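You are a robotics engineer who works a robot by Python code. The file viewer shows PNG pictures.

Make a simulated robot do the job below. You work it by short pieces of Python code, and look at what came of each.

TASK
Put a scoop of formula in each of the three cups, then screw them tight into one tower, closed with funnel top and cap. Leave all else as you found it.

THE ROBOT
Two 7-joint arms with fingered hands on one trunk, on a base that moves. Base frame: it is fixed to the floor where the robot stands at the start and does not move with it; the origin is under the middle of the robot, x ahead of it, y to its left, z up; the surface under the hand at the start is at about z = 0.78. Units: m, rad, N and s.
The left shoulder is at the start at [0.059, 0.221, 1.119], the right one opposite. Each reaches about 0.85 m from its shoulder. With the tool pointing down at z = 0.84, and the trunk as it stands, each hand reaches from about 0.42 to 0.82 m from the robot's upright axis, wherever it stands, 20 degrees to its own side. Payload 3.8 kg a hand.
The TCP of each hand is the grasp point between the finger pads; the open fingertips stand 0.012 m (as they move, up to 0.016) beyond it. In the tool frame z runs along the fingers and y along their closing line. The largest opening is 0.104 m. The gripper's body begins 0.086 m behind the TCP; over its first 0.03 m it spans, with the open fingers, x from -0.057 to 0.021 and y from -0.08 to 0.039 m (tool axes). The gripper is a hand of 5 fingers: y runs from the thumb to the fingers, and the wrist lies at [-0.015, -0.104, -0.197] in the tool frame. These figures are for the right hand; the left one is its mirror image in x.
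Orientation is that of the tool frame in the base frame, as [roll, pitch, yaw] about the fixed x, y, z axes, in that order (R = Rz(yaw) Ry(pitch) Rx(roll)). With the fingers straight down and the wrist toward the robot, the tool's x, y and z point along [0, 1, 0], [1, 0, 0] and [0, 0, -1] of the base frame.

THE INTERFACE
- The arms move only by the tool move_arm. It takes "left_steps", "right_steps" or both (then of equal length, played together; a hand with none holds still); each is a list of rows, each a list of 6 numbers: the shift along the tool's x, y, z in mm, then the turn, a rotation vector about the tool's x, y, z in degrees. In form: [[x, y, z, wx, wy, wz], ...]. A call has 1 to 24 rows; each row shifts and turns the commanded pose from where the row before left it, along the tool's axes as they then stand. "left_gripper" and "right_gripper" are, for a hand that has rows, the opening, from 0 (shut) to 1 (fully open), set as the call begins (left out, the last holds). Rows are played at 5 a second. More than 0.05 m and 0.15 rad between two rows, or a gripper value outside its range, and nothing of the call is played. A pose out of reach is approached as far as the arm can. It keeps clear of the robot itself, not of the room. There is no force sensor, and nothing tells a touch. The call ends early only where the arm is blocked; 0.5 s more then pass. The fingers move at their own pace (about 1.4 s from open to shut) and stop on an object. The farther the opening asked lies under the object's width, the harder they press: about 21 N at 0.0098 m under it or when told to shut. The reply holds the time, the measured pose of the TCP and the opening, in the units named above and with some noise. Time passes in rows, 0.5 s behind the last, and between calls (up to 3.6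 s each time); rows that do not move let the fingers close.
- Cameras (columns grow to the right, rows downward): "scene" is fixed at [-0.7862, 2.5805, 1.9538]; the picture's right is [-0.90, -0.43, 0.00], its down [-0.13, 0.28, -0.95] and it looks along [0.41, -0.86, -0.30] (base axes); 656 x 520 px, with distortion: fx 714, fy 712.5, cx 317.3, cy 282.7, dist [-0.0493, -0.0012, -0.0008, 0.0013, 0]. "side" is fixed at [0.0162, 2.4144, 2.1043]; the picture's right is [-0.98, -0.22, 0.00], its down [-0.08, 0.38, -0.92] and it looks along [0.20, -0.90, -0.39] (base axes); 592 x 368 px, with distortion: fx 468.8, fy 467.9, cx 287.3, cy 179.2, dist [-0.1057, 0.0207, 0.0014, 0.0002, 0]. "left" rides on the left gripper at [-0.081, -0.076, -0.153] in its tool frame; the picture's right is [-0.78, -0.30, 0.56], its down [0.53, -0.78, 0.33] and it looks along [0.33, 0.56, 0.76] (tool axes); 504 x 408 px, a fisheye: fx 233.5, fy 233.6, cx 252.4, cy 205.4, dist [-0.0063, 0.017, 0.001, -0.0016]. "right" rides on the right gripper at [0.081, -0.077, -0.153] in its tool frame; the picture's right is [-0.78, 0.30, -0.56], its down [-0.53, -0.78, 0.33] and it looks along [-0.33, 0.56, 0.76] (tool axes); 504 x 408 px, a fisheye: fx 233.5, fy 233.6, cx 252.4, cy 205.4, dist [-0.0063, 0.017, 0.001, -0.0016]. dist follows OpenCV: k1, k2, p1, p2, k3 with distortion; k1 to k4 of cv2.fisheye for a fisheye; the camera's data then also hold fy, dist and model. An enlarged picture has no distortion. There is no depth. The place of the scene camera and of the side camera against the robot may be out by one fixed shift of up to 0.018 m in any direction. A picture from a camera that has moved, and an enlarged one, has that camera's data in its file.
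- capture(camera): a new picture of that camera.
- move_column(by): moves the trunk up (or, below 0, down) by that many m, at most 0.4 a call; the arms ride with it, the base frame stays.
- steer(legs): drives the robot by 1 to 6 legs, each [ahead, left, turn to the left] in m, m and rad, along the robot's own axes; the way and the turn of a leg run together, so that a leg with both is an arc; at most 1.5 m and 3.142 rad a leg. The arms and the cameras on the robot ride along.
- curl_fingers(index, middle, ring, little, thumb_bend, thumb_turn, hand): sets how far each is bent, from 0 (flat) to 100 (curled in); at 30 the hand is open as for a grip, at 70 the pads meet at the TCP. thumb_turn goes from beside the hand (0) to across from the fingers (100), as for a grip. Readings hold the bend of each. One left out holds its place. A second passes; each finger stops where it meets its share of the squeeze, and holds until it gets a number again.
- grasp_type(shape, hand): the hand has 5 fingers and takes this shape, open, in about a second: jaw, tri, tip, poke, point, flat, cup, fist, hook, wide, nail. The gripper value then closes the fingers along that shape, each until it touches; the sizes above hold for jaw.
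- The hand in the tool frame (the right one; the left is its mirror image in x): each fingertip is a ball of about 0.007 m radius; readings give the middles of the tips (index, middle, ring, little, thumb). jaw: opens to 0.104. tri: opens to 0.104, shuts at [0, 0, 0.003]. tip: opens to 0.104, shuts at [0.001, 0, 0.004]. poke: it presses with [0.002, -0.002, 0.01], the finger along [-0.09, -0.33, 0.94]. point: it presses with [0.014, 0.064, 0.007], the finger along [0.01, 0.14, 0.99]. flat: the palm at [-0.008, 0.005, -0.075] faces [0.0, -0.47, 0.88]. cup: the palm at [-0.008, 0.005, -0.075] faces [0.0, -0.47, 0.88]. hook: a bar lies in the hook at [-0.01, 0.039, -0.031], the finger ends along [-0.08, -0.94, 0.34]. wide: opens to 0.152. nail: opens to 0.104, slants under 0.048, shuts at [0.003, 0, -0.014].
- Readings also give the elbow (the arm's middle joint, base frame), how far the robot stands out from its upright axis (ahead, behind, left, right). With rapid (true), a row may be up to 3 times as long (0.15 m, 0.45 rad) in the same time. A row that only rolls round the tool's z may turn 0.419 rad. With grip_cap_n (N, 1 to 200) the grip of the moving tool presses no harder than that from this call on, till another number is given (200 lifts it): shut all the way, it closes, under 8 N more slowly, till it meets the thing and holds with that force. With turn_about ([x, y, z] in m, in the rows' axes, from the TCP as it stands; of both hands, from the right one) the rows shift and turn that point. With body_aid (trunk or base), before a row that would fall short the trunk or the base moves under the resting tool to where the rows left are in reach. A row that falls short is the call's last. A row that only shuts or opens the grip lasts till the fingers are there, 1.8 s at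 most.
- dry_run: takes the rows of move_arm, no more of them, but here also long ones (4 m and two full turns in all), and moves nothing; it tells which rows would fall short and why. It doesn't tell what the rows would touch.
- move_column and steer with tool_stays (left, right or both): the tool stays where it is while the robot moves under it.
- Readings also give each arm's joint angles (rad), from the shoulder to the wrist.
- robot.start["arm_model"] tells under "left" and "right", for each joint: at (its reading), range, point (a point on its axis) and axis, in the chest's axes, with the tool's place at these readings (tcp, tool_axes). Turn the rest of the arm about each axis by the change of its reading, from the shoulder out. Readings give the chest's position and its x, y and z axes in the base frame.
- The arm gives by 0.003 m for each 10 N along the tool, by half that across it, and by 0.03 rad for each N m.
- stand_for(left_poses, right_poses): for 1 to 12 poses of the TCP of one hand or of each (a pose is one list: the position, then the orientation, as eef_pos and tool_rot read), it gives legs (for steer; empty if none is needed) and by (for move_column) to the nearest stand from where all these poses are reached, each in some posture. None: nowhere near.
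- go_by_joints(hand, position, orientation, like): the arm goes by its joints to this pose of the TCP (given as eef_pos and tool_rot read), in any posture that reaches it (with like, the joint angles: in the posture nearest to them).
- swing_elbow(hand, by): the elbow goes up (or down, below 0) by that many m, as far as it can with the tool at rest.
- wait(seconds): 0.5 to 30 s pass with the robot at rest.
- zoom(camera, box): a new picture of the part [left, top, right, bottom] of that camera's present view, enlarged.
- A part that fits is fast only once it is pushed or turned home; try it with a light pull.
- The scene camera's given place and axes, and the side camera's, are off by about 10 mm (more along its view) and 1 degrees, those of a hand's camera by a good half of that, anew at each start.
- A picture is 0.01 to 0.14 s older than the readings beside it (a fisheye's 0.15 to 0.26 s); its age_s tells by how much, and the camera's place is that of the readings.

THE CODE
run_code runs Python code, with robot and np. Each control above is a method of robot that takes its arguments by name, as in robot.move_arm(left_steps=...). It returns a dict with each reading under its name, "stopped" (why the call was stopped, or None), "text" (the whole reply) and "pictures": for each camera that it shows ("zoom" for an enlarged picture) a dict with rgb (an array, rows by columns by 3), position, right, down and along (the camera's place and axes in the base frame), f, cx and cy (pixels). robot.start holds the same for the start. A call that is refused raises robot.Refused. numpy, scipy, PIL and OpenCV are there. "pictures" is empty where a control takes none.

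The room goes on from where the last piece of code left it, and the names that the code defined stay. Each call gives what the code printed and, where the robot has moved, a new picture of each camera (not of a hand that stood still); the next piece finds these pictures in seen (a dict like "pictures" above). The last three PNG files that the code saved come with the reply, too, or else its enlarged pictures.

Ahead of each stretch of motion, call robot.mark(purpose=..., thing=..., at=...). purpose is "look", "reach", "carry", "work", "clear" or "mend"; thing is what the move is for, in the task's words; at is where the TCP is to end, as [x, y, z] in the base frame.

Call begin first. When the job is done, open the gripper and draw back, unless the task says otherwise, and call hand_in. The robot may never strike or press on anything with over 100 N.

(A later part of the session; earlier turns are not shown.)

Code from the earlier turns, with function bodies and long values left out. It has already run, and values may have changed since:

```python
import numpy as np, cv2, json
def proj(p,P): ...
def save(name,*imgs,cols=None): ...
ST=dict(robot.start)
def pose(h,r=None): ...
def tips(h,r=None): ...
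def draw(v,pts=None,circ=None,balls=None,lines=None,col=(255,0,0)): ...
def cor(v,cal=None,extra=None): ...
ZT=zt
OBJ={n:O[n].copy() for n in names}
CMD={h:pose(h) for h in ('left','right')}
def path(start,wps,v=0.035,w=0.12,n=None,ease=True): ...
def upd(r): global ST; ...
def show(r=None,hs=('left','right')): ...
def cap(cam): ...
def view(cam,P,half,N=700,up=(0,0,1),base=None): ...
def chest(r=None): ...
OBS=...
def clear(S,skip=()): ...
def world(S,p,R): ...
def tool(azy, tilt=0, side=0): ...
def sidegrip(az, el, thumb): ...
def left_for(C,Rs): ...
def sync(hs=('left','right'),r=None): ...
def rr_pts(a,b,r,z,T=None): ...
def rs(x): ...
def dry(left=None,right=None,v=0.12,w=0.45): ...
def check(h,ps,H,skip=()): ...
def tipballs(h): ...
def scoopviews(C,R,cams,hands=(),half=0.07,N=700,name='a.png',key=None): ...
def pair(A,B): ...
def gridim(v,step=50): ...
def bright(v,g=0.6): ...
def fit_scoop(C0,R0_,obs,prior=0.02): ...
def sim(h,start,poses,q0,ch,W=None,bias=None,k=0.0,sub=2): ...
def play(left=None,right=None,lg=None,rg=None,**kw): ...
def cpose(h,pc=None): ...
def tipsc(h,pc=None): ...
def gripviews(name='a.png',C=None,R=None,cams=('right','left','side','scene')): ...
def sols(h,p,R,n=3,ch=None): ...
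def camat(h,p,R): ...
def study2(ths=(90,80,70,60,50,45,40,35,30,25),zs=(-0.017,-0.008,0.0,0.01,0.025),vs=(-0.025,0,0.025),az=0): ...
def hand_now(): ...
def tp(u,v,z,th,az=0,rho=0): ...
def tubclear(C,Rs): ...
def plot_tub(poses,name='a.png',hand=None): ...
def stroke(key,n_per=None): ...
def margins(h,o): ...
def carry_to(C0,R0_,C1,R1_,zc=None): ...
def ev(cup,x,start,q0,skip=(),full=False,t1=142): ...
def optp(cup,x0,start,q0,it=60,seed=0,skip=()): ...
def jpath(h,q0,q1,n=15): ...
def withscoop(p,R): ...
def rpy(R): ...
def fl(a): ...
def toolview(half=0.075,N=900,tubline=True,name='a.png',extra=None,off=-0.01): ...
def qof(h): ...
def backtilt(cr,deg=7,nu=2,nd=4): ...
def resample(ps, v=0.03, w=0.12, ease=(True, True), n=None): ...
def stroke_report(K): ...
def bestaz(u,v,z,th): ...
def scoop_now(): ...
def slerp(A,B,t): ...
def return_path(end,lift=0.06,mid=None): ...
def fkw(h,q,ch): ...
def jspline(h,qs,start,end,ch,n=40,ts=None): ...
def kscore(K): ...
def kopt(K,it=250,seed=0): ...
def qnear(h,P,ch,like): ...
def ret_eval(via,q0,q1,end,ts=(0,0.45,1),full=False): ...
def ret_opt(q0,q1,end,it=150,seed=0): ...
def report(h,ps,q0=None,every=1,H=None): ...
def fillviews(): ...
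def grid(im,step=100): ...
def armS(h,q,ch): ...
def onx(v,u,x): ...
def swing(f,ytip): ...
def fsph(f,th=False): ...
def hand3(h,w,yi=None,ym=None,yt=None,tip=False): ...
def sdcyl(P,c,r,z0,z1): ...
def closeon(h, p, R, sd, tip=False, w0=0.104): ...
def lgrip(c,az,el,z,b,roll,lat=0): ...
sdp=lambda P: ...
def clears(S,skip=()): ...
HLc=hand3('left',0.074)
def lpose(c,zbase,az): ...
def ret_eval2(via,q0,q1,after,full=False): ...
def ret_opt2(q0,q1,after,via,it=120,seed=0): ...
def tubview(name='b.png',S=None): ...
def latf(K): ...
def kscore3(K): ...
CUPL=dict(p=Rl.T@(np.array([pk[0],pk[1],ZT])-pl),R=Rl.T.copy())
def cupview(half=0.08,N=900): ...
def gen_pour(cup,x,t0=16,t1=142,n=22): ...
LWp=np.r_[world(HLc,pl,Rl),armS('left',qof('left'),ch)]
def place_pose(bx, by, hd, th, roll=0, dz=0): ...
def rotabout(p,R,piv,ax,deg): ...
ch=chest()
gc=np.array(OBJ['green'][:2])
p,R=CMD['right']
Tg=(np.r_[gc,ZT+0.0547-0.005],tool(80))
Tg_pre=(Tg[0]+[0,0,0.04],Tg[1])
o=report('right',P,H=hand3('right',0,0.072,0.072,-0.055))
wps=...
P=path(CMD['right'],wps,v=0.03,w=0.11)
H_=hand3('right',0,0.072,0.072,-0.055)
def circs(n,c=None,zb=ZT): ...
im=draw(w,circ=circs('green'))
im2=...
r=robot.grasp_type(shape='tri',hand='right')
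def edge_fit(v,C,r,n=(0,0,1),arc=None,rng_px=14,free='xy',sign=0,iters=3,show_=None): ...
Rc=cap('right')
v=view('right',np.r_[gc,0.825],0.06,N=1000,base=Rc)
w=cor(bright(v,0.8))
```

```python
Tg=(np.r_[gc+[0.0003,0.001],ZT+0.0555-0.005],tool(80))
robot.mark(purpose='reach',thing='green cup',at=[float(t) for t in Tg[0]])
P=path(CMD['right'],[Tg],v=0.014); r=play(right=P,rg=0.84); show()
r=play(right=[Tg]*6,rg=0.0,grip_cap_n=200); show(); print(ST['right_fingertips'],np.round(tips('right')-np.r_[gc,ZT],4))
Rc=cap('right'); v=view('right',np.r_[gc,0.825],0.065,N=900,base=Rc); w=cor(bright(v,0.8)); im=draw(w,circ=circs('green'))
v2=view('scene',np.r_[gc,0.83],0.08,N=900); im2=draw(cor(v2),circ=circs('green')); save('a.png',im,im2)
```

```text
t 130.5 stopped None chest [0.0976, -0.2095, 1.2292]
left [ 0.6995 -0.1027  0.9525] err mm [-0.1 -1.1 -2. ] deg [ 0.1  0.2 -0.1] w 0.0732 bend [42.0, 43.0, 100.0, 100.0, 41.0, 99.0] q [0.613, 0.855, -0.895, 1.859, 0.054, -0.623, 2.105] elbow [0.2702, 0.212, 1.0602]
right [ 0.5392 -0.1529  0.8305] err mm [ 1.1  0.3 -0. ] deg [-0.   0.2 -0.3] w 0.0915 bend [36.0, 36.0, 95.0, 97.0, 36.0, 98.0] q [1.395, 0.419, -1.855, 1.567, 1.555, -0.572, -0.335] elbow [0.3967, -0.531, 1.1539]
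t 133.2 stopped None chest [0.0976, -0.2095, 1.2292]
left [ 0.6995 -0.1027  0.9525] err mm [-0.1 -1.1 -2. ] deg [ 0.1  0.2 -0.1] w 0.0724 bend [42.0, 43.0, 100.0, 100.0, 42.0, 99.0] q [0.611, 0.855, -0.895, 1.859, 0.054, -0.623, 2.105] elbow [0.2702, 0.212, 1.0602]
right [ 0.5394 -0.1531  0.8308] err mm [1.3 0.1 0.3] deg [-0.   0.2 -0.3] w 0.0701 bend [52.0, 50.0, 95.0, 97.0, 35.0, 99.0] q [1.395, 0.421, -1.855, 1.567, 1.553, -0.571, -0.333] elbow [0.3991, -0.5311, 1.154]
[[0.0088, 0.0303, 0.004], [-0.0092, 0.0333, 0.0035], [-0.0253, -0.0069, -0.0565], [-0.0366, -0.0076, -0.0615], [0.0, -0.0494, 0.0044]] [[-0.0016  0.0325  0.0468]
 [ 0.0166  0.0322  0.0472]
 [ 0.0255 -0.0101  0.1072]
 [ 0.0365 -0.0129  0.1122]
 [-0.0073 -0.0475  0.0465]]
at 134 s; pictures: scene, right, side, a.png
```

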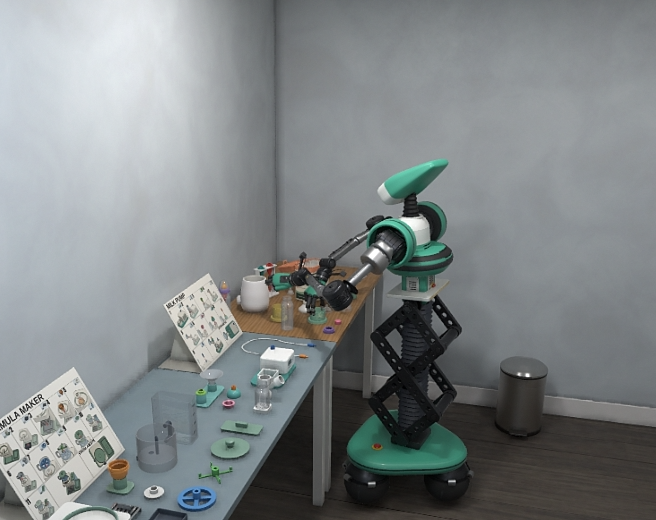

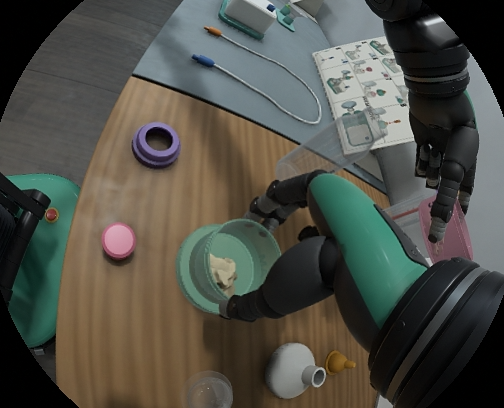

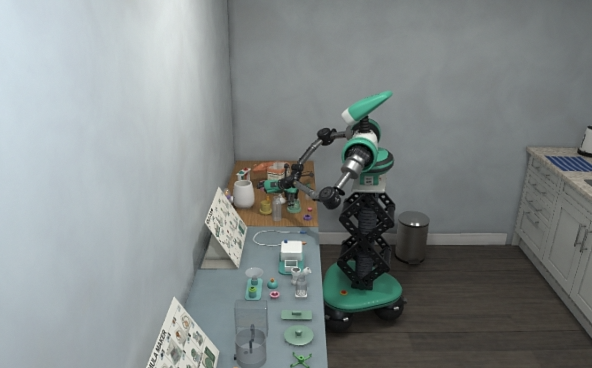

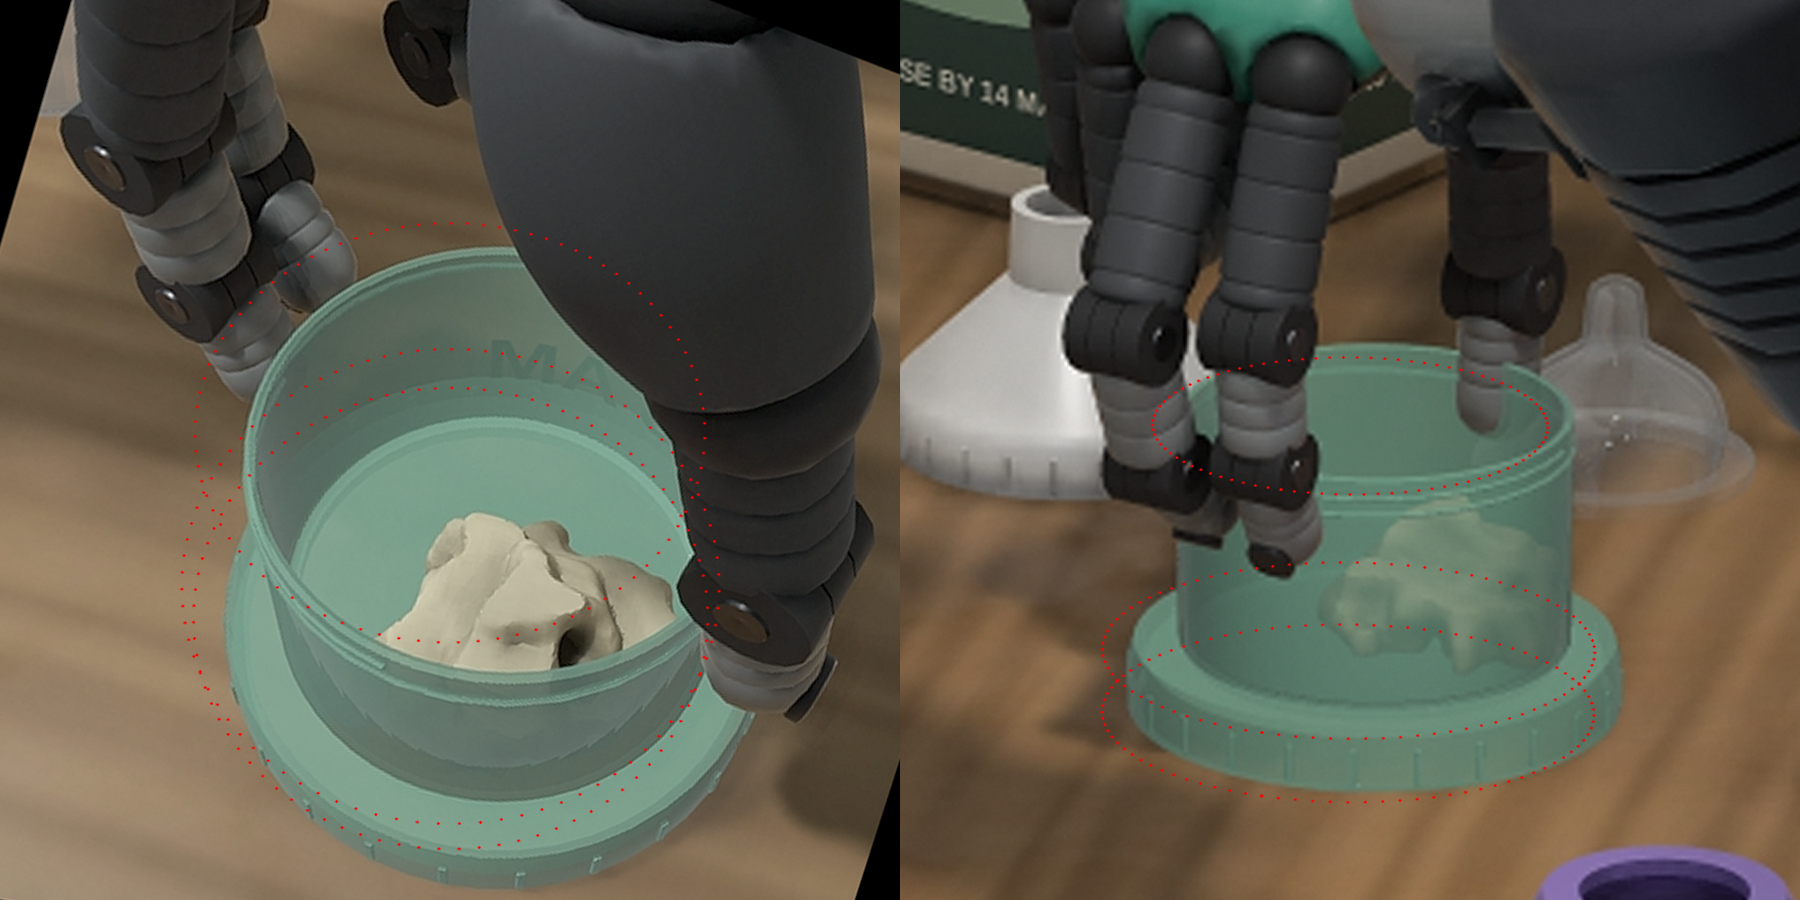

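```python
HRg=hand3('right',0,0.0303,0.0333,-0.0494); HRgo=hand3('right',0,0.049,0.049,-0.052)
def rpose(c,z,A,off=(0,-0.009)):
    R=tool(A); return np.array([c[0],c[1],z])-R@np.array([off[0],off[1],0]),R
ch=chest(); OBS.pop('lh',None); OBS.pop('pink',None); OBS.pop('green',None)
HLh=hand3('left',0,0.06,0.042,-0.0462)
for spot in [(0.538,-0.16),(0.535,-0.18)]:
  for az in (-60,-70,-80):
    T=lpose(spot,0,az); W=world(HLh,*T); s=sols('left',*T); s=s[np.argsort(-s[:,10])]
    qL=qnear('left',T,ch,[0.1,0.82,-0.78,1.85,-0.6,-0.2,2.3]); WA=np.r_[W,armS('left',qL,ch)]
    sw=[rpose(spot,ZT+0.0805,A) for A in range(170,-71,-20)]
    o=sim('right',None,sw,qnear('right',sw[0],ch,[1.3,-0.04,-1.58,0.8,1.93,-1.6,-2.0]),ch)
    print(spot,az,clears(WA,('table',)),np.round(qL,2))
    print('   hand',[round(pair(WA,world(HRg,*a))*1e3) for a in sw],'open',[round(pair(WA,world(HRgo,*a))*1e3) for a in sw],'arm',round(min(pair(WA,armS('right',q[:7],ch)) for q in o),3),margins('right',o).min(1).round(2))
```

```text
(0.538, -0.16) -60 [('purple', 13), ('cap', 23), ('bottle', 56)] [-0.08  0.67 -0.73  1.92 -0.78 -0.48  2.43]
   hand [18, 13, 6, 1, 4, 10, 12, 16, 24, 26, 23, 23, 16] open [10, 6, -1, -7, -4, -4, 2, 13, 25, 25, 21, 21, 14] arm 0.048 [0.32 0.48 0.62 0.74 0.83 0.83 0.73 0.69 0.7  0.44 0.22 0.04 0.11]
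(0.538, -0.16) -70 [('purple', 18), ('cap', 28), ('bottle', 49)] [-0.03  0.74 -0.71  1.88 -0.59 -0.27  2.26]
   hand [22, 15, 12, 3, 2, 6, 11, 14, 20, 29, 24, 24, 19] open [15, 7, 4, -5, -5, -4, -1, 7, 19, 28, 22, 22, 18] arm 0.049 [0.32 0.48 0.62 0.74 0.83 0.83 0.73 0.69 0.7  0.44 0.22 0.04 0.11]
(0.538, -0.16) -80 [('purple', 24), ('cap', 33), ('bottle', 33)] [ 0.13  0.84 -0.83  1.81 -0.44 -0.1   2.21]
   hand [25, 18, 13, 6, 1, 4, 10, 12, 16, 24, 26, 23, 23] open [22, 10, 6, -1, -7, -4, -4, 2, 13, 25, 25, 21, 21] arm 0.048 [0.32 0.48 0.62 0.74 0.83 0.83 0.73 0.69 0.7  0.44 0.22 0.04 0.11]
(0.535, -0.18) -60 [('purple', 13), ('cap', 20), ('bottle', 75)] [-0.1   0.59 -0.71  1.91 -0.76 -0.48  2.32]
   hand [18, 13, 6, 1, 4, 10, 12, 16, 24, 26, 23, 23, 16] open [10, 6, -1, -7, -4, -4, 2, 13, 25, 25, 21, 21, 14] arm 0.048 [0.32 0.51 0.68 0.8  0.9  0.78 0.68 0.64 0.64 0.43 0.21 0.3  0.17]
(0.535, -0.18) -70 [('purple', 16), ('cap', 20), ('bottle', 62)] [ 0.04  0.74 -0.81  1.88 -0.67 -0.34  2.37]
   hand [22, 15, 12, 3, 2, 6, 11, 14, 20, 29, 24, 24, 19] open [15, 7, 4, -5, -5, -4, -1, 7, 19, 28, 22, 22, 18] arm 0.049 [0.32 0.51 0.68 0.8  0.9  0.78 0.68 0.64 0.64 0.43 0.21 0.3  0.17]
(0.535, -0.18) -80 [('purple', 21), ('cap', 24), ('bottle', 48)] [ 0.2   0.83 -0.93  1.82 -0.62 -0.17  2.41]
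   hand [25, 18, 13, 6, 1, 4, 10, 12, 16, 24, 26, 23, 23] open [22, 10, 6, -1, -7, -4, -4, 2, 13, 25, 25, 21, 21] arm 0.048 [0.32 0.51 0.68 0.8  0.9  0.78 0.68 0.64 0.64 0.43 0.21 0.3  0.17]
at 134 s; pictures: none, as the robot has not moved
```

```python
SP=np.array([0.538,-0.165]); AZL=-72
def cupsph(c,n,r,h): 
    n=np.array(n); a=np.cross([0,1.,0],n); a/=np.linalg.norm(a); b=np.cross(n,a)
    return np.array([np.r_[np.array(c)+(r-0.006)*(np.cos(t)*a+np.sin(t)*b)+z*n,0.006] for t in np.linspace(0,6.28,24) for z in np.linspace(0.006,h-0.006,4)])
p,R=CMD['right']
Rw=rpose((0.515,-0.305),0.925,150)
RPa=path(CMD['right'],[(p+[0,-0.006,0.045],tool(86)),rpose((0.525,-0.24),0.915,118),Rw],v=0.02,w=0.1,n=14); RPa=RPa+[RPa[-1]]*8
LPa=path(CMD['left'],[lpose((0.63,-0.15),0.15,-64),lpose((0.555,-0.168),0.115,-70),lpose(SP,0.05,AZL),lpose(SP,0.012,AZL)],v=0.02,w=0.1,n=19); LPa=[CMD['left']]*3+LPa
oL=sim('left',None,LPa,qof('left'),ch); oR=sim('right',None,RPa,qof('right'),ch); print(margins('left',oL).min(),margins('right',oR).min(),np.round(oL[-1],2))
for a,b,ql,qr in zip(LPa,RPa,oL,oR):
    WL=np.r_[world(HLc,*a),armS('left',ql[:7],ch),cupsph(a[0]+a[1]@CUPL['p'],(a[1]@CUPL['R'])[:,2],0.04,0.04)]
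    WR=np.r_[world(HRg,*b),armS('right',qr[:7],ch),cupsph(b[0]+b[1]@[0,-0.009,0.0505],[0,0,1],0.044,0.055)]
    print(np.round(a[0],3),clear(WL),np.round(b[0],3),clear(WR),round(pair(WL,WR),3))
```

```text
0.32489208483935084 0.4859255793380153 [ 0.06  0.81 -0.8   1.91 -0.59 -0.3   2.34  0.17  0.21  1.01  0.  ]
[ 0.7   -0.102  0.955] (0.0287, 'bottle') [ 0.538 -0.154  0.841] (0.0102, 'table') 0.051
[ 0.7   -0.102  0.955] (0.0287, 'bottle') [ 0.538 -0.156  0.86 ] (0.0294, 'table') 0.045
[ 0.7   -0.102  0.955] (0.0287, 'bottle') [ 0.538 -0.16   0.877] (0.0463, 'table') 0.045
[ 0.694 -0.105  0.954] (0.028, 'bottle') [ 0.537 -0.168  0.888] (0.0448, 'teat1') 0.044
[ 0.683 -0.113  0.954] (0.0257, 'bottle') [ 0.533 -0.182  0.897] (0.0385, 'teat1') 0.044
[ 0.669 -0.121  0.954] (0.023, 'bottle') [ 0.529 -0.199  0.905] (0.0352, 'teat1') 0.044
[ 0.655 -0.128  0.954] (0.0202, 'bottle') [ 0.525 -0.216  0.911] (0.0373, 'teat1') 0.045
[ 0.641 -0.135  0.953] (0.0193, 'bottle') [ 0.521 -0.231  0.915] (0.0414, 'teat1') 0.046
[ 0.628 -0.14   0.953] (0.02, 'bottle') [ 0.518 -0.245  0.918] (0.0444, 'teat1') 0.047
[ 0.613 -0.145  0.951] (0.0197, 'bottle') [ 0.515 -0.258  0.921] (0.0471, 'teat1') 0.05
[ 0.597 -0.149  0.946] (0.0203, 'bottle') [ 0.513 -0.272  0.923] (0.0493, 'teat1') 0.049
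[ 0.58  -0.154  0.939] (0.0243, 'bottle') [ 0.51  -0.285  0.924] (0.0493, 'teat2') 0.05
[ 0.566 -0.157  0.931] (0.0307, 'bottle') [ 0.508 -0.295  0.925] (0.0494, 'teat2') 0.053
[ 0.555 -0.158  0.922] (0.0368, 'bottle') [ 0.507 -0.3    0.925] (0.0495, 'teat2') 0.056
[ 0.549 -0.158  0.912] (0.0408, 'bottle') [ 0.507 -0.3    0.925] (0.0495, 'teat2') 0.058
[ 0.543 -0.158  0.898] (0.0441, 'bottle') [ 0.507 -0.3    0.925] (0.0495, 'teat2') 0.058
[ 0.539 -0.157  0.882] (0.0466, 'bottle') [ 0.507 -0.3    0.925] (0.0495, 'teat2') 0.058
[ 0.536 -0.156  0.865] (0.0479, 'bottle') [ 0.507 -0.3    0.925] (0.0495, 'teat2') 0.058
[ 0.535 -0.155  0.849] (0.0475, 'table') [ 0.507 -0.3    0.925] (0.0495, 'teat2') 0.061
[ 0.535 -0.155  0.833] (0.0319, 'table') [ 0.507 -0.3    0.925] (0.0495, 'teat2') 0.066
[ 0.535 -0.155  0.821] (0.0193, 'table') [ 0.507 -0.3    0.925] (0.0495, 'teat2') 0.073
[ 0.535 -0.155  0.815] (0.0129, 'table') [ 0.507 -0.3    0.925] (0.0495, 'teat2') 0.076
at 134 s; pictures: none, as the robot has not moved
```

```python
_=dry(left=LPa,right=RPa)
robot.mark(purpose='carry',thing='pink cup to the tower spot, green cup lifted aside',at=[float(t) for t in LPa[-1][0]])
r=play(left=LPa,right=RPa); show(); print(ST['left_fingertips'],ST['right_fingertips'])
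GRN=dict(p=np.array([0.0,-0.009,0.0505]),n=np.array([0,0,-1.]))
def heldcircs(n,base,ax):
    o=OBJ[n]; return [(base+o[2]*ax,o[3],ax),(base,o[4],ax)]+([(base+0.012*ax,o[4],ax)] if n!='pink' else [])
OBJ['green'][2]=0.0555
Rc=cap('right'); pr,Rr=cpose('right',Rc); gb,ga=pr+Rr@GRN['p'],Rr@GRN['n']
vGr=view('right',gb+0.028*ga,0.06,N=900,base=Rc); vGs=view('scene',gb+0.028*ga,0.06,N=900)
save('a.png',draw(cor(bright(vGr,0.8)),circ=heldcircs('green',gb,ga)),draw(cor(vGs),circ=heldcircs('green',gb,ga)))
Lc=cap('left'); pl,Rl=cpose('left',Lc); cb=pl+Rl@CUPL['p']; cz=(Rl@CUPL['R'])[:,2]
vPl=view('left',cb+0.02*cz,0.06,N=900,base=Lc); vPr=view('right',cb+0.02*cz,0.065,N=900,base=Rc)
save('b.png',draw(cor(bright(vPl,0.8)),circ=heldcircs('pink',cb,cz)),draw(cor(bright(vPr,0.8)),circ=heldcircs('pink',cb,cz)))
```

```text
every row is in reach
left fingertips at the last pose, as now bent (base frame): [[0.577, -0.154, 0.824], [0.575, -0.145, 0.81], [0.512, -0.092, 0.829], [0.508, -0.081, 0.822], [0.491, -0.17, 0.807]]
right fingertips at the last pose, as now bent (base frame): [[0.476, -0.294, 0.921], [0.485, -0.278, 0.922], [0.526, -0.283, 0.984], [0.531, -0.274, 0.991], [0.548, -0.324, 0.921]]
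t 138.3 stopped None chest [0.0976, -0.2096, 1.2289]
left [ 0.536  -0.1584  0.8135] err mm [ 1.1 -2.9 -1. ] deg [0.  0.2 0.3] w 0.0739 bend [42.0, 43.0, 100.0, 100.0, 41.0, 99.0] q [0.052, 0.798, -0.798, 1.908, -0.579, -0.302, 2.321] elbow [0.163, 0.2041, 1.0099]
right [ 0.5065 -0.3023  0.9261] err mm [-0.7 -1.8  1.1] deg [ 0.1  0.  -0.3] w 0.0669 bend [52.0, 53.0, 100.0, 100.0, 36.0, 99.0] q [1.456, 0.599, -1.625, 1.511, 2.072, -1.522, -1.782] elbow [0.385, -0.5766, 1.1795]
[[-0.0089, 0.0429, 0.0047], [0.0077, 0.0428, 0.004], [0.0246, -0.0031, -0.0656], [0.0373, -0.0057, -0.0703], [0.0004, -0.0452, 0.0031]] [[0.0088, 0.0303, 0.004], [-0.0094, 0.0304, 0.0036], [-0.0243, -0.0047, -0.0649], [-0.037, -0.0067, -0.0707], [-0.0005, -0.0464, 0.0036]]
at 138 s; pictures: scene, right, left, side, a.png, b.png
```

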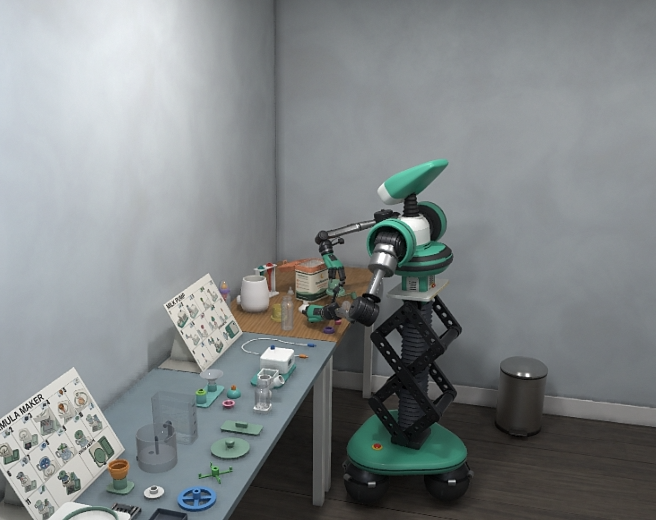

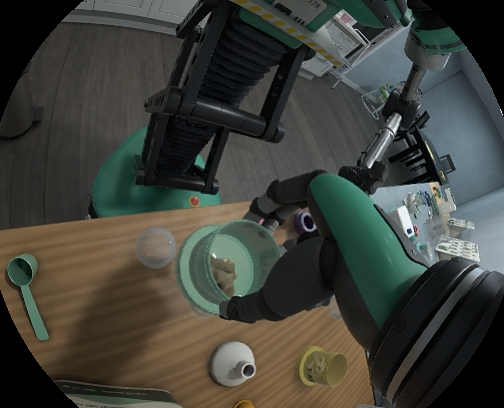

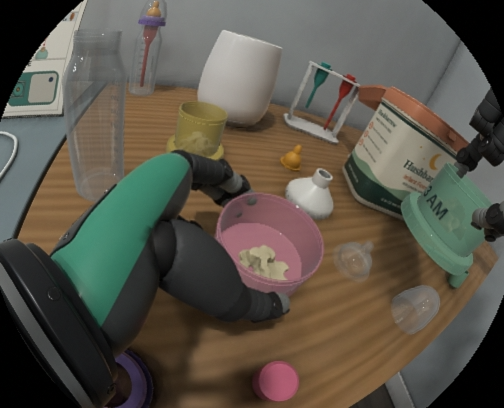

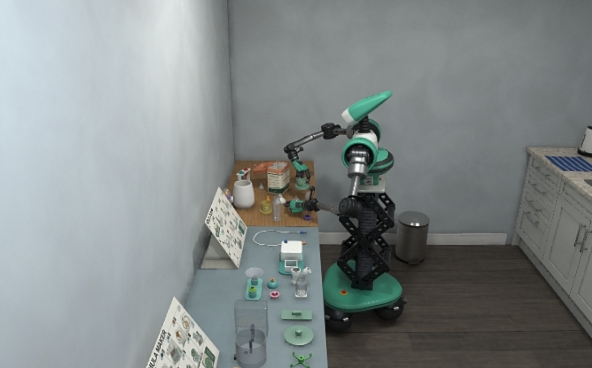

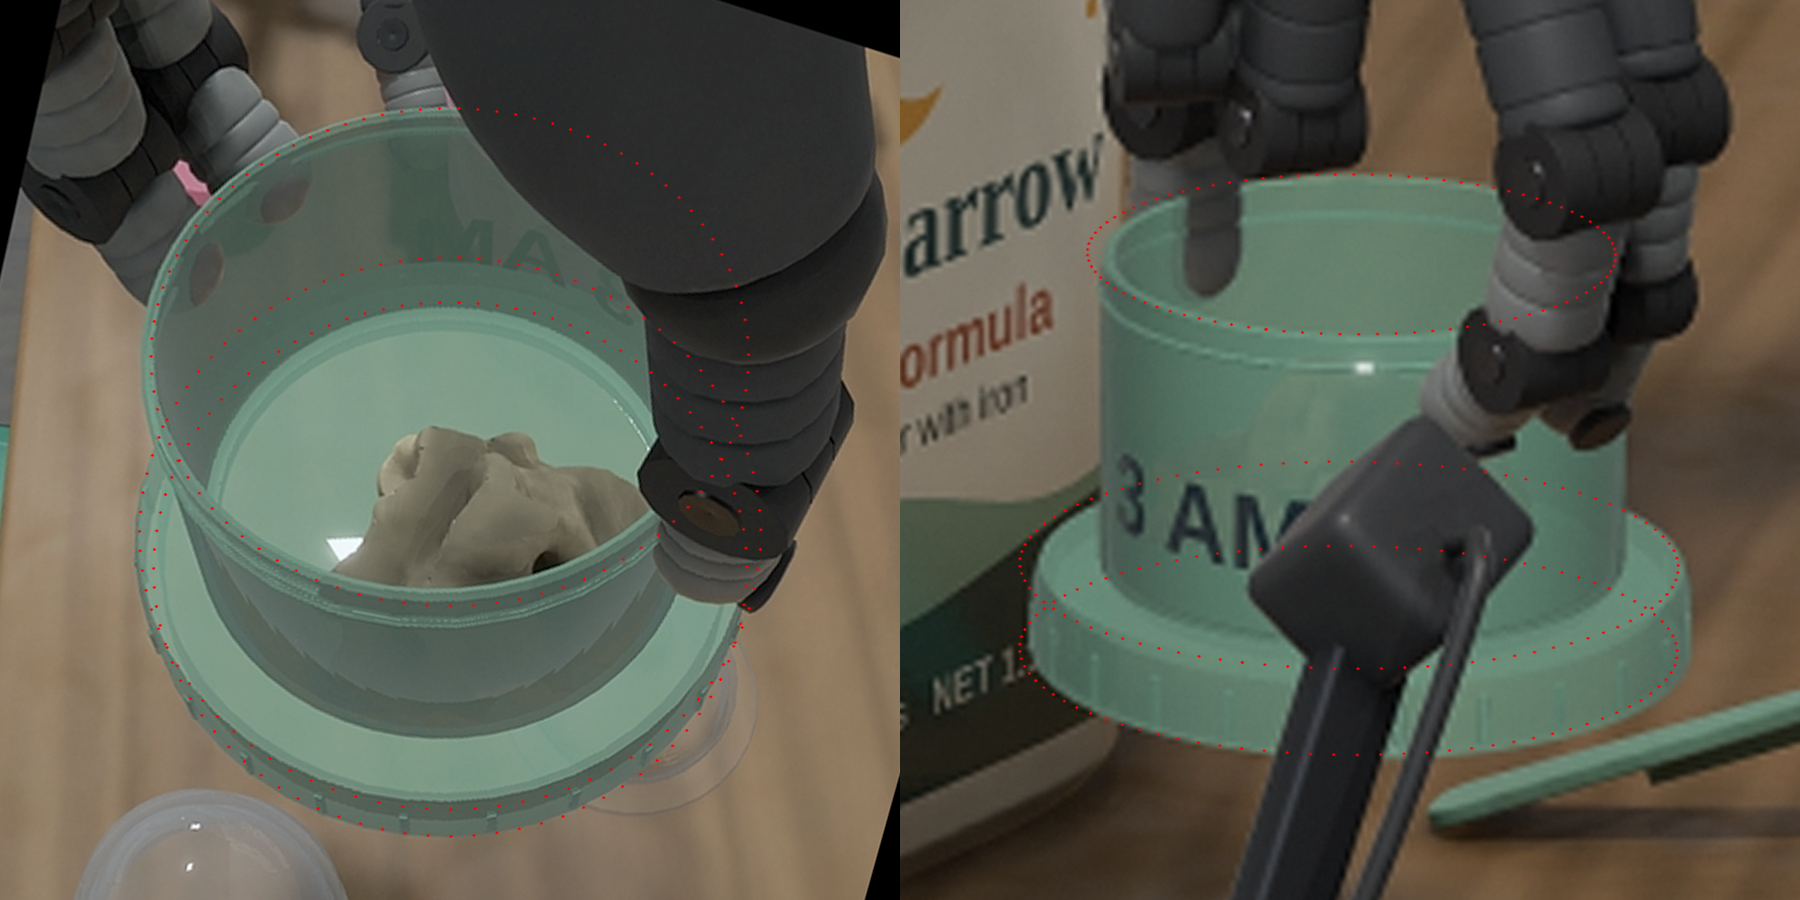

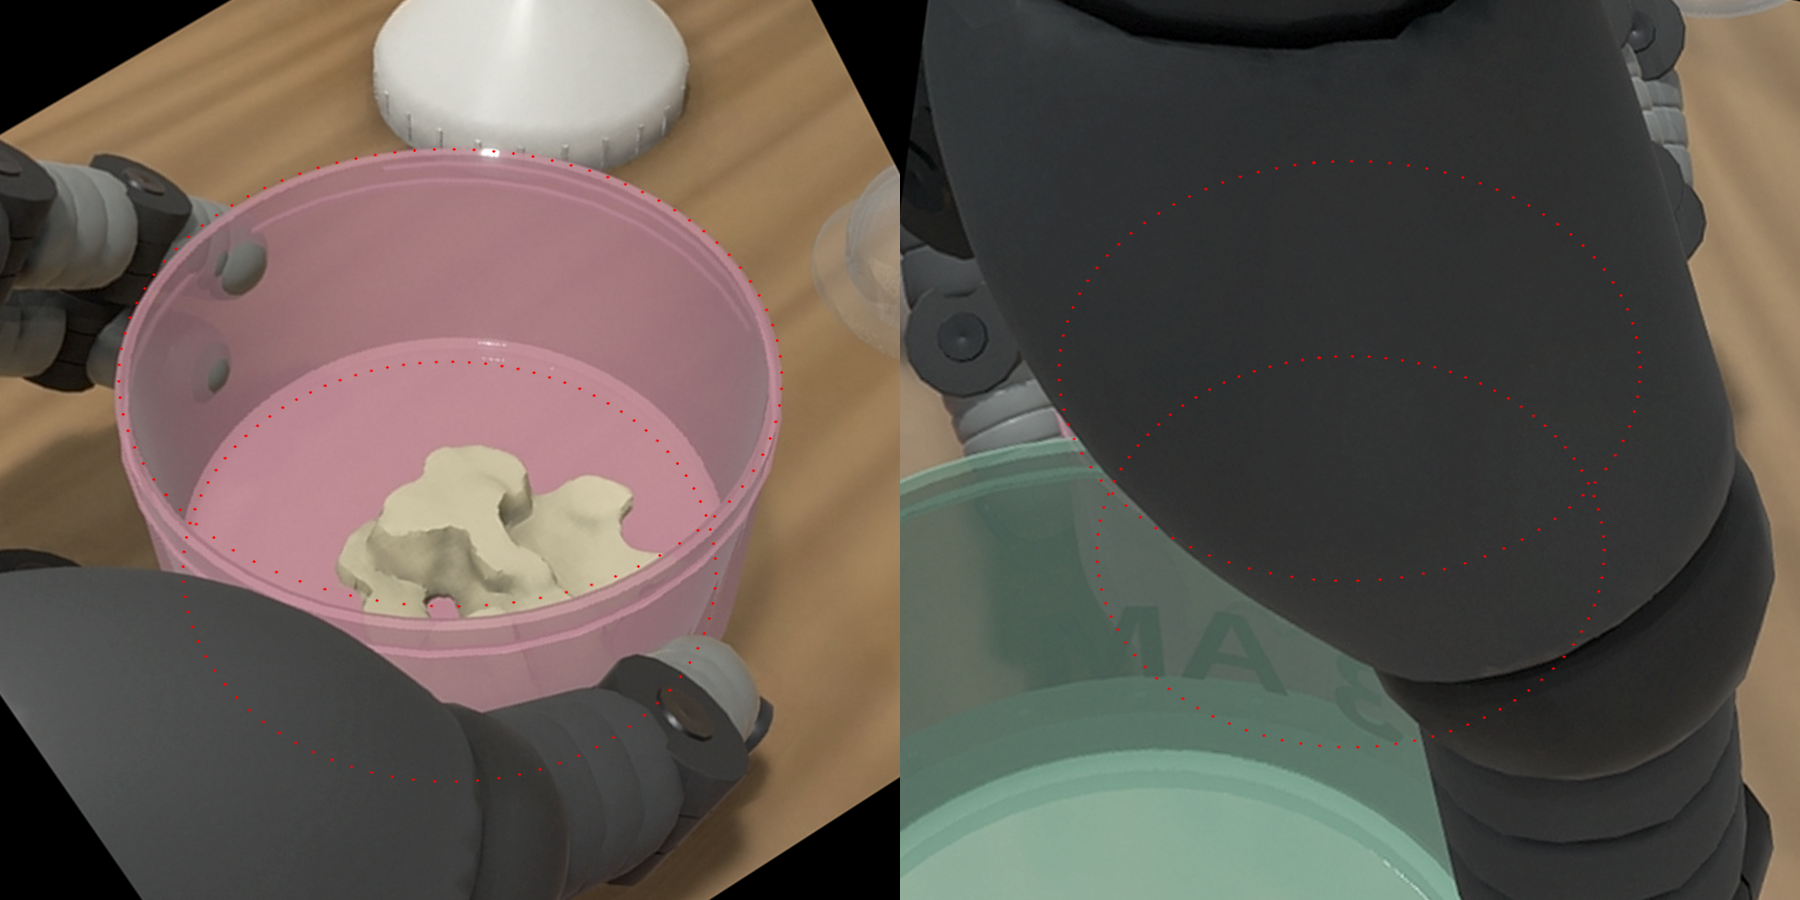

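```python
T=lpose(SP,0.0,AZL); T=(T[0]+[0,0,0.0],T[1]); LPb=path(CMD['left'],[T],v=0.005,n=4)
Rov=rpose(SP+[0,-0.003],ZT+0.0398+0.0505+0.022,150)
RPb=path(CMD['right'],[(0.5*(CMD['right'][0]+Rov[0])+[0,0,0.008],Rov[1]),Rov],v=0.02,w=0.1); print(len(RPb))
WL=world(HLc,*T)
print([round(pair(WL,np.r_[world(HRg,*b),cupsph(b[0]+b[1]@GRN['p'],[0,0,1],0.044,0.055)]),3) for b in RPb],[clear(cupsph(b[0]+b[1]@GRN['p'],[0,0,1],0.044,0.055)) for b in RPb])
robot.mark(purpose='carry',thing='pink cup down on the table',at=[float(t) for t in T[0]])
r=play(left=LPb); show(); print(ST['left_fingertips'])
Lc=cap('left'); vPl=view('left',np.r_[SP,ZT+0.02],0.06,N=1000,base=Lc); vPs=view('scene',np.r_[SP,ZT+0.02],0.1,N=900)
save('b.png',grid(draw(cor(bright(vPl,0.8)),circ=circs('pink',SP))),draw(cor(vPs),circ=circs('pink',SP)))
```

```text
10
[0.113, 0.103, 0.091, 0.079, 0.068, 0.057, 0.043, 0.028, 0.015, 0.009] [(0.0493, 'teat2'), (0.0498, 'teat2'), (0.0484, 'teat1'), (0.0458, 'teat1'), (0.0428, 'teat1'), (0.0395, 'teat1'), (0.0394, 'teat1'), (0.0441, 'teat1'), (0.0509, 'teat1'), (0.0551, 'teat1')]
t 139.6 stopped None chest [0.0975, -0.2096, 1.2289]
left [ 0.5338 -0.1564  0.8026] err mm [-1.1 -0.9  0.1] deg [0.  0.2 0.3] w 0.0739 bend [42.0, 43.0, 100.0, 100.0, 41.0, 99.0] q [0.028, 0.764, -0.775, 1.871, -0.613, -0.272, 2.323] elbow [0.1591, 0.1975, 1.0033]
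right [ 0.5065 -0.3022  0.9261] err mm [-0.7 -1.7  1.1] deg [ 0.1  0.  -0.3] w 0.0669 bend [52.0, 53.0, 100.0, 100.0, 36.0, 99.0] q [1.456, 0.599, -1.625, 1.511, 2.072, -1.522, -1.782] elbow [0.385, -0.5766, 1.1795]
[[-0.0089, 0.0429, 0.0047], [0.0077, 0.0428, 0.004], [0.0246, -0.0031, -0.0656], [0.0373, -0.0057, -0.0703], [0.0004, -0.0452, 0.0031]]
at 140 s; pictures: scene, left, side, b.png
```

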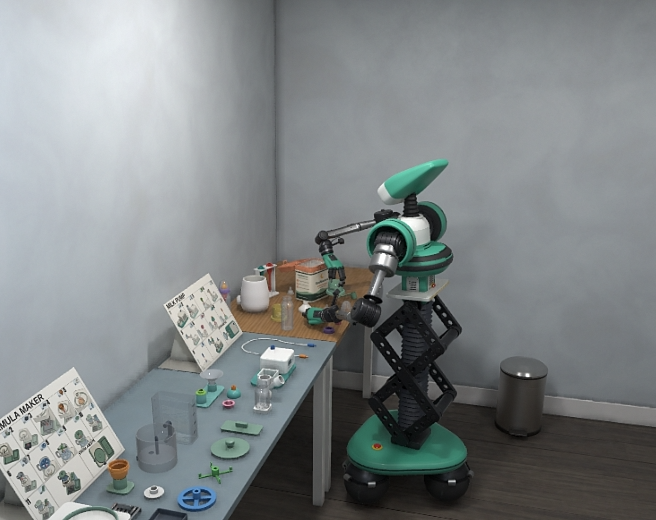

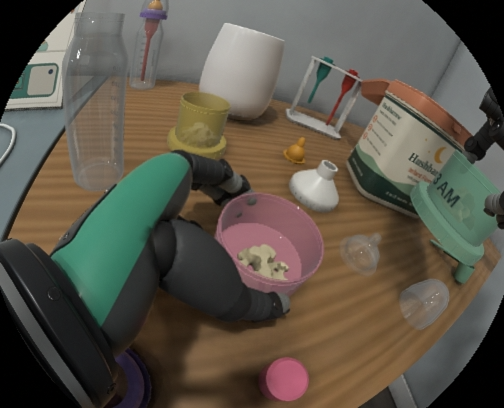

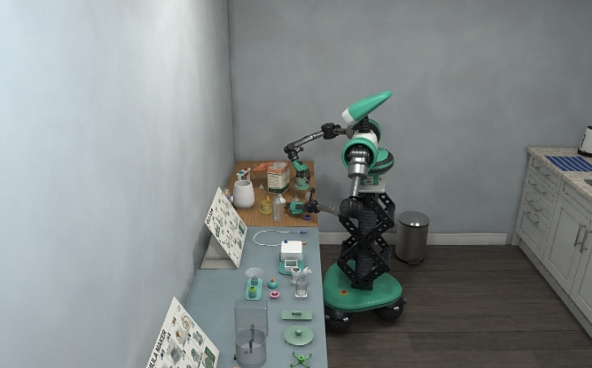

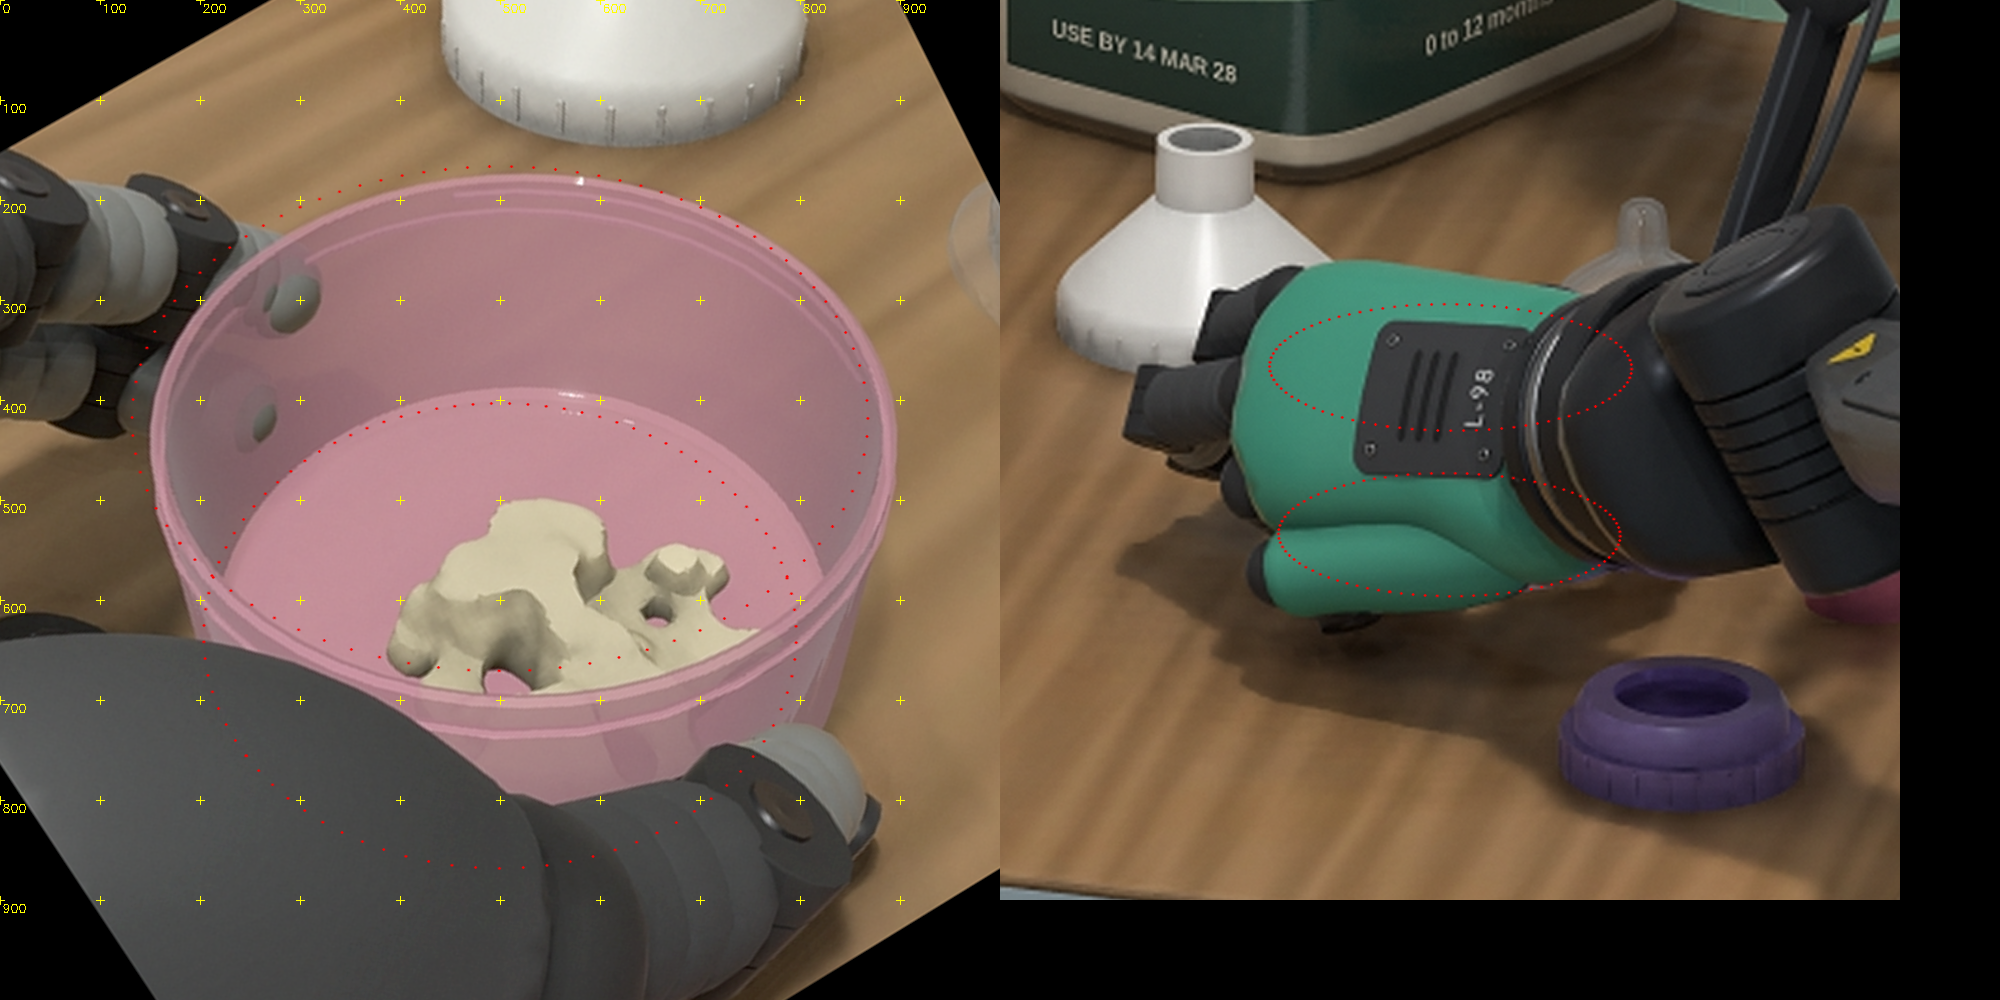

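```python
dL2=np.array([np.cos(np.radians(AZL)),np.sin(np.radians(AZL)),0]); nL2=np.array([-dL2[1],dL2[0],0])
T0=CMD['left']; T1=(T0[0]+[0,0,-0.0008],T0[1]); T2=(T1[0]-0.003*dL2-0.002*nL2,T0[1])
LPc=[T1]*5+[(T1[0]+(T2[0]-T1[0])*k/3,T0[1]) for k in (1,2,3)]
Rov=rpose(SP+[-0.002,-0.003],ZT+0.0398+0.0505+0.016,150)
RPb=path(CMD['right'],[(0.5*(CMD['right'][0]+Rov[0])+[0,0,0.012],Rov[1]),Rov],v=0.018,w=0.1); print(len(RPb))
WL=world(hand3('left',0.09),*T2); print([round(pair(WL,np.r_[world(HRg,*b),cupsph(b[0]+b[1]@GRN['p'],[0,0,1],0.044,0.055)]),3) for b in RPb])
robot.mark(purpose='carry',thing='green cup over the pink cup',at=[float(t) for t in Rov[0]])
r=play(left=LPc,right=RPb,lg=0.87); show(); print(ST['left_fingertips'],ST['right_fingertips'])
def held(h,G,c=None):
    p,R=pose(h) if c is None else cpose(h,c); return p+R@G['p'],R@G['n']
Rc=cap('right'); Lc=cap('left'); gb,ga=held('right',GRN,Rc); P0=np.r_[SP,ZT+0.045]
vl=view('left',P0,0.07,N=1000,base=Lc); vr=view('right',P0,0.07,N=1000,base=Rc)
ims=[]
for v in (vl,vr):
    w=cor(bright(v,0.8)); w['im']=draw(w,circ=circs('pink',SP)); ims.append(grid(draw(w,circ=heldcircs('green',gb,ga),col=(0,0,255))))
save('b.png',*ims)
```

```text
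11
[0.117, 0.108, 0.097, 0.087, 0.077, 0.067, 0.056, 0.042, 0.028, 0.016, 0.01]
t 142.3 stopped None chest [0.0974, -0.2095, 1.2296]
left [ 0.5307 -0.1554  0.8004] err mm [-1.4 -2.1 -1.3] deg [0.  0.2 0.4] w 0.0909 bend [35.0, 36.0, 95.0, 96.0, 35.0, 98.0] q [0.023, 0.771, -0.78, 1.869, -0.654, -0.271, 2.367] elbow [0.1583, 0.2012, 1.0012]
right [ 0.5281 -0.1642  0.8859] err mm [-0.1 -0.7 -0.4] deg [ 0.1  0.  -0.3] w 0.0651 bend [52.0, 53.0, 100.0, 100.0, 37.0, 99.0] q [1.389, 0.131, -1.644, 1.075, 2.053, -1.464, -1.773] elbow [0.416, -0.4475, 1.1546]
[[-0.0097, 0.052, 0.004], [0.0084, 0.0524, 0.0037], [0.0253, -0.0065, -0.0556], [0.0358, -0.0084, -0.0625], [0.0005, -0.0539, 0.002]] [[0.0075, 0.0296, 0.0043], [-0.0104, 0.0304, 0.0028], [-0.0247, -0.0036, -0.0642], [-0.037, -0.0067, -0.0707], [0.0005, -0.0478, 0.0041]]
at 142 s; pictures: scene, right, left, side, b.png
```

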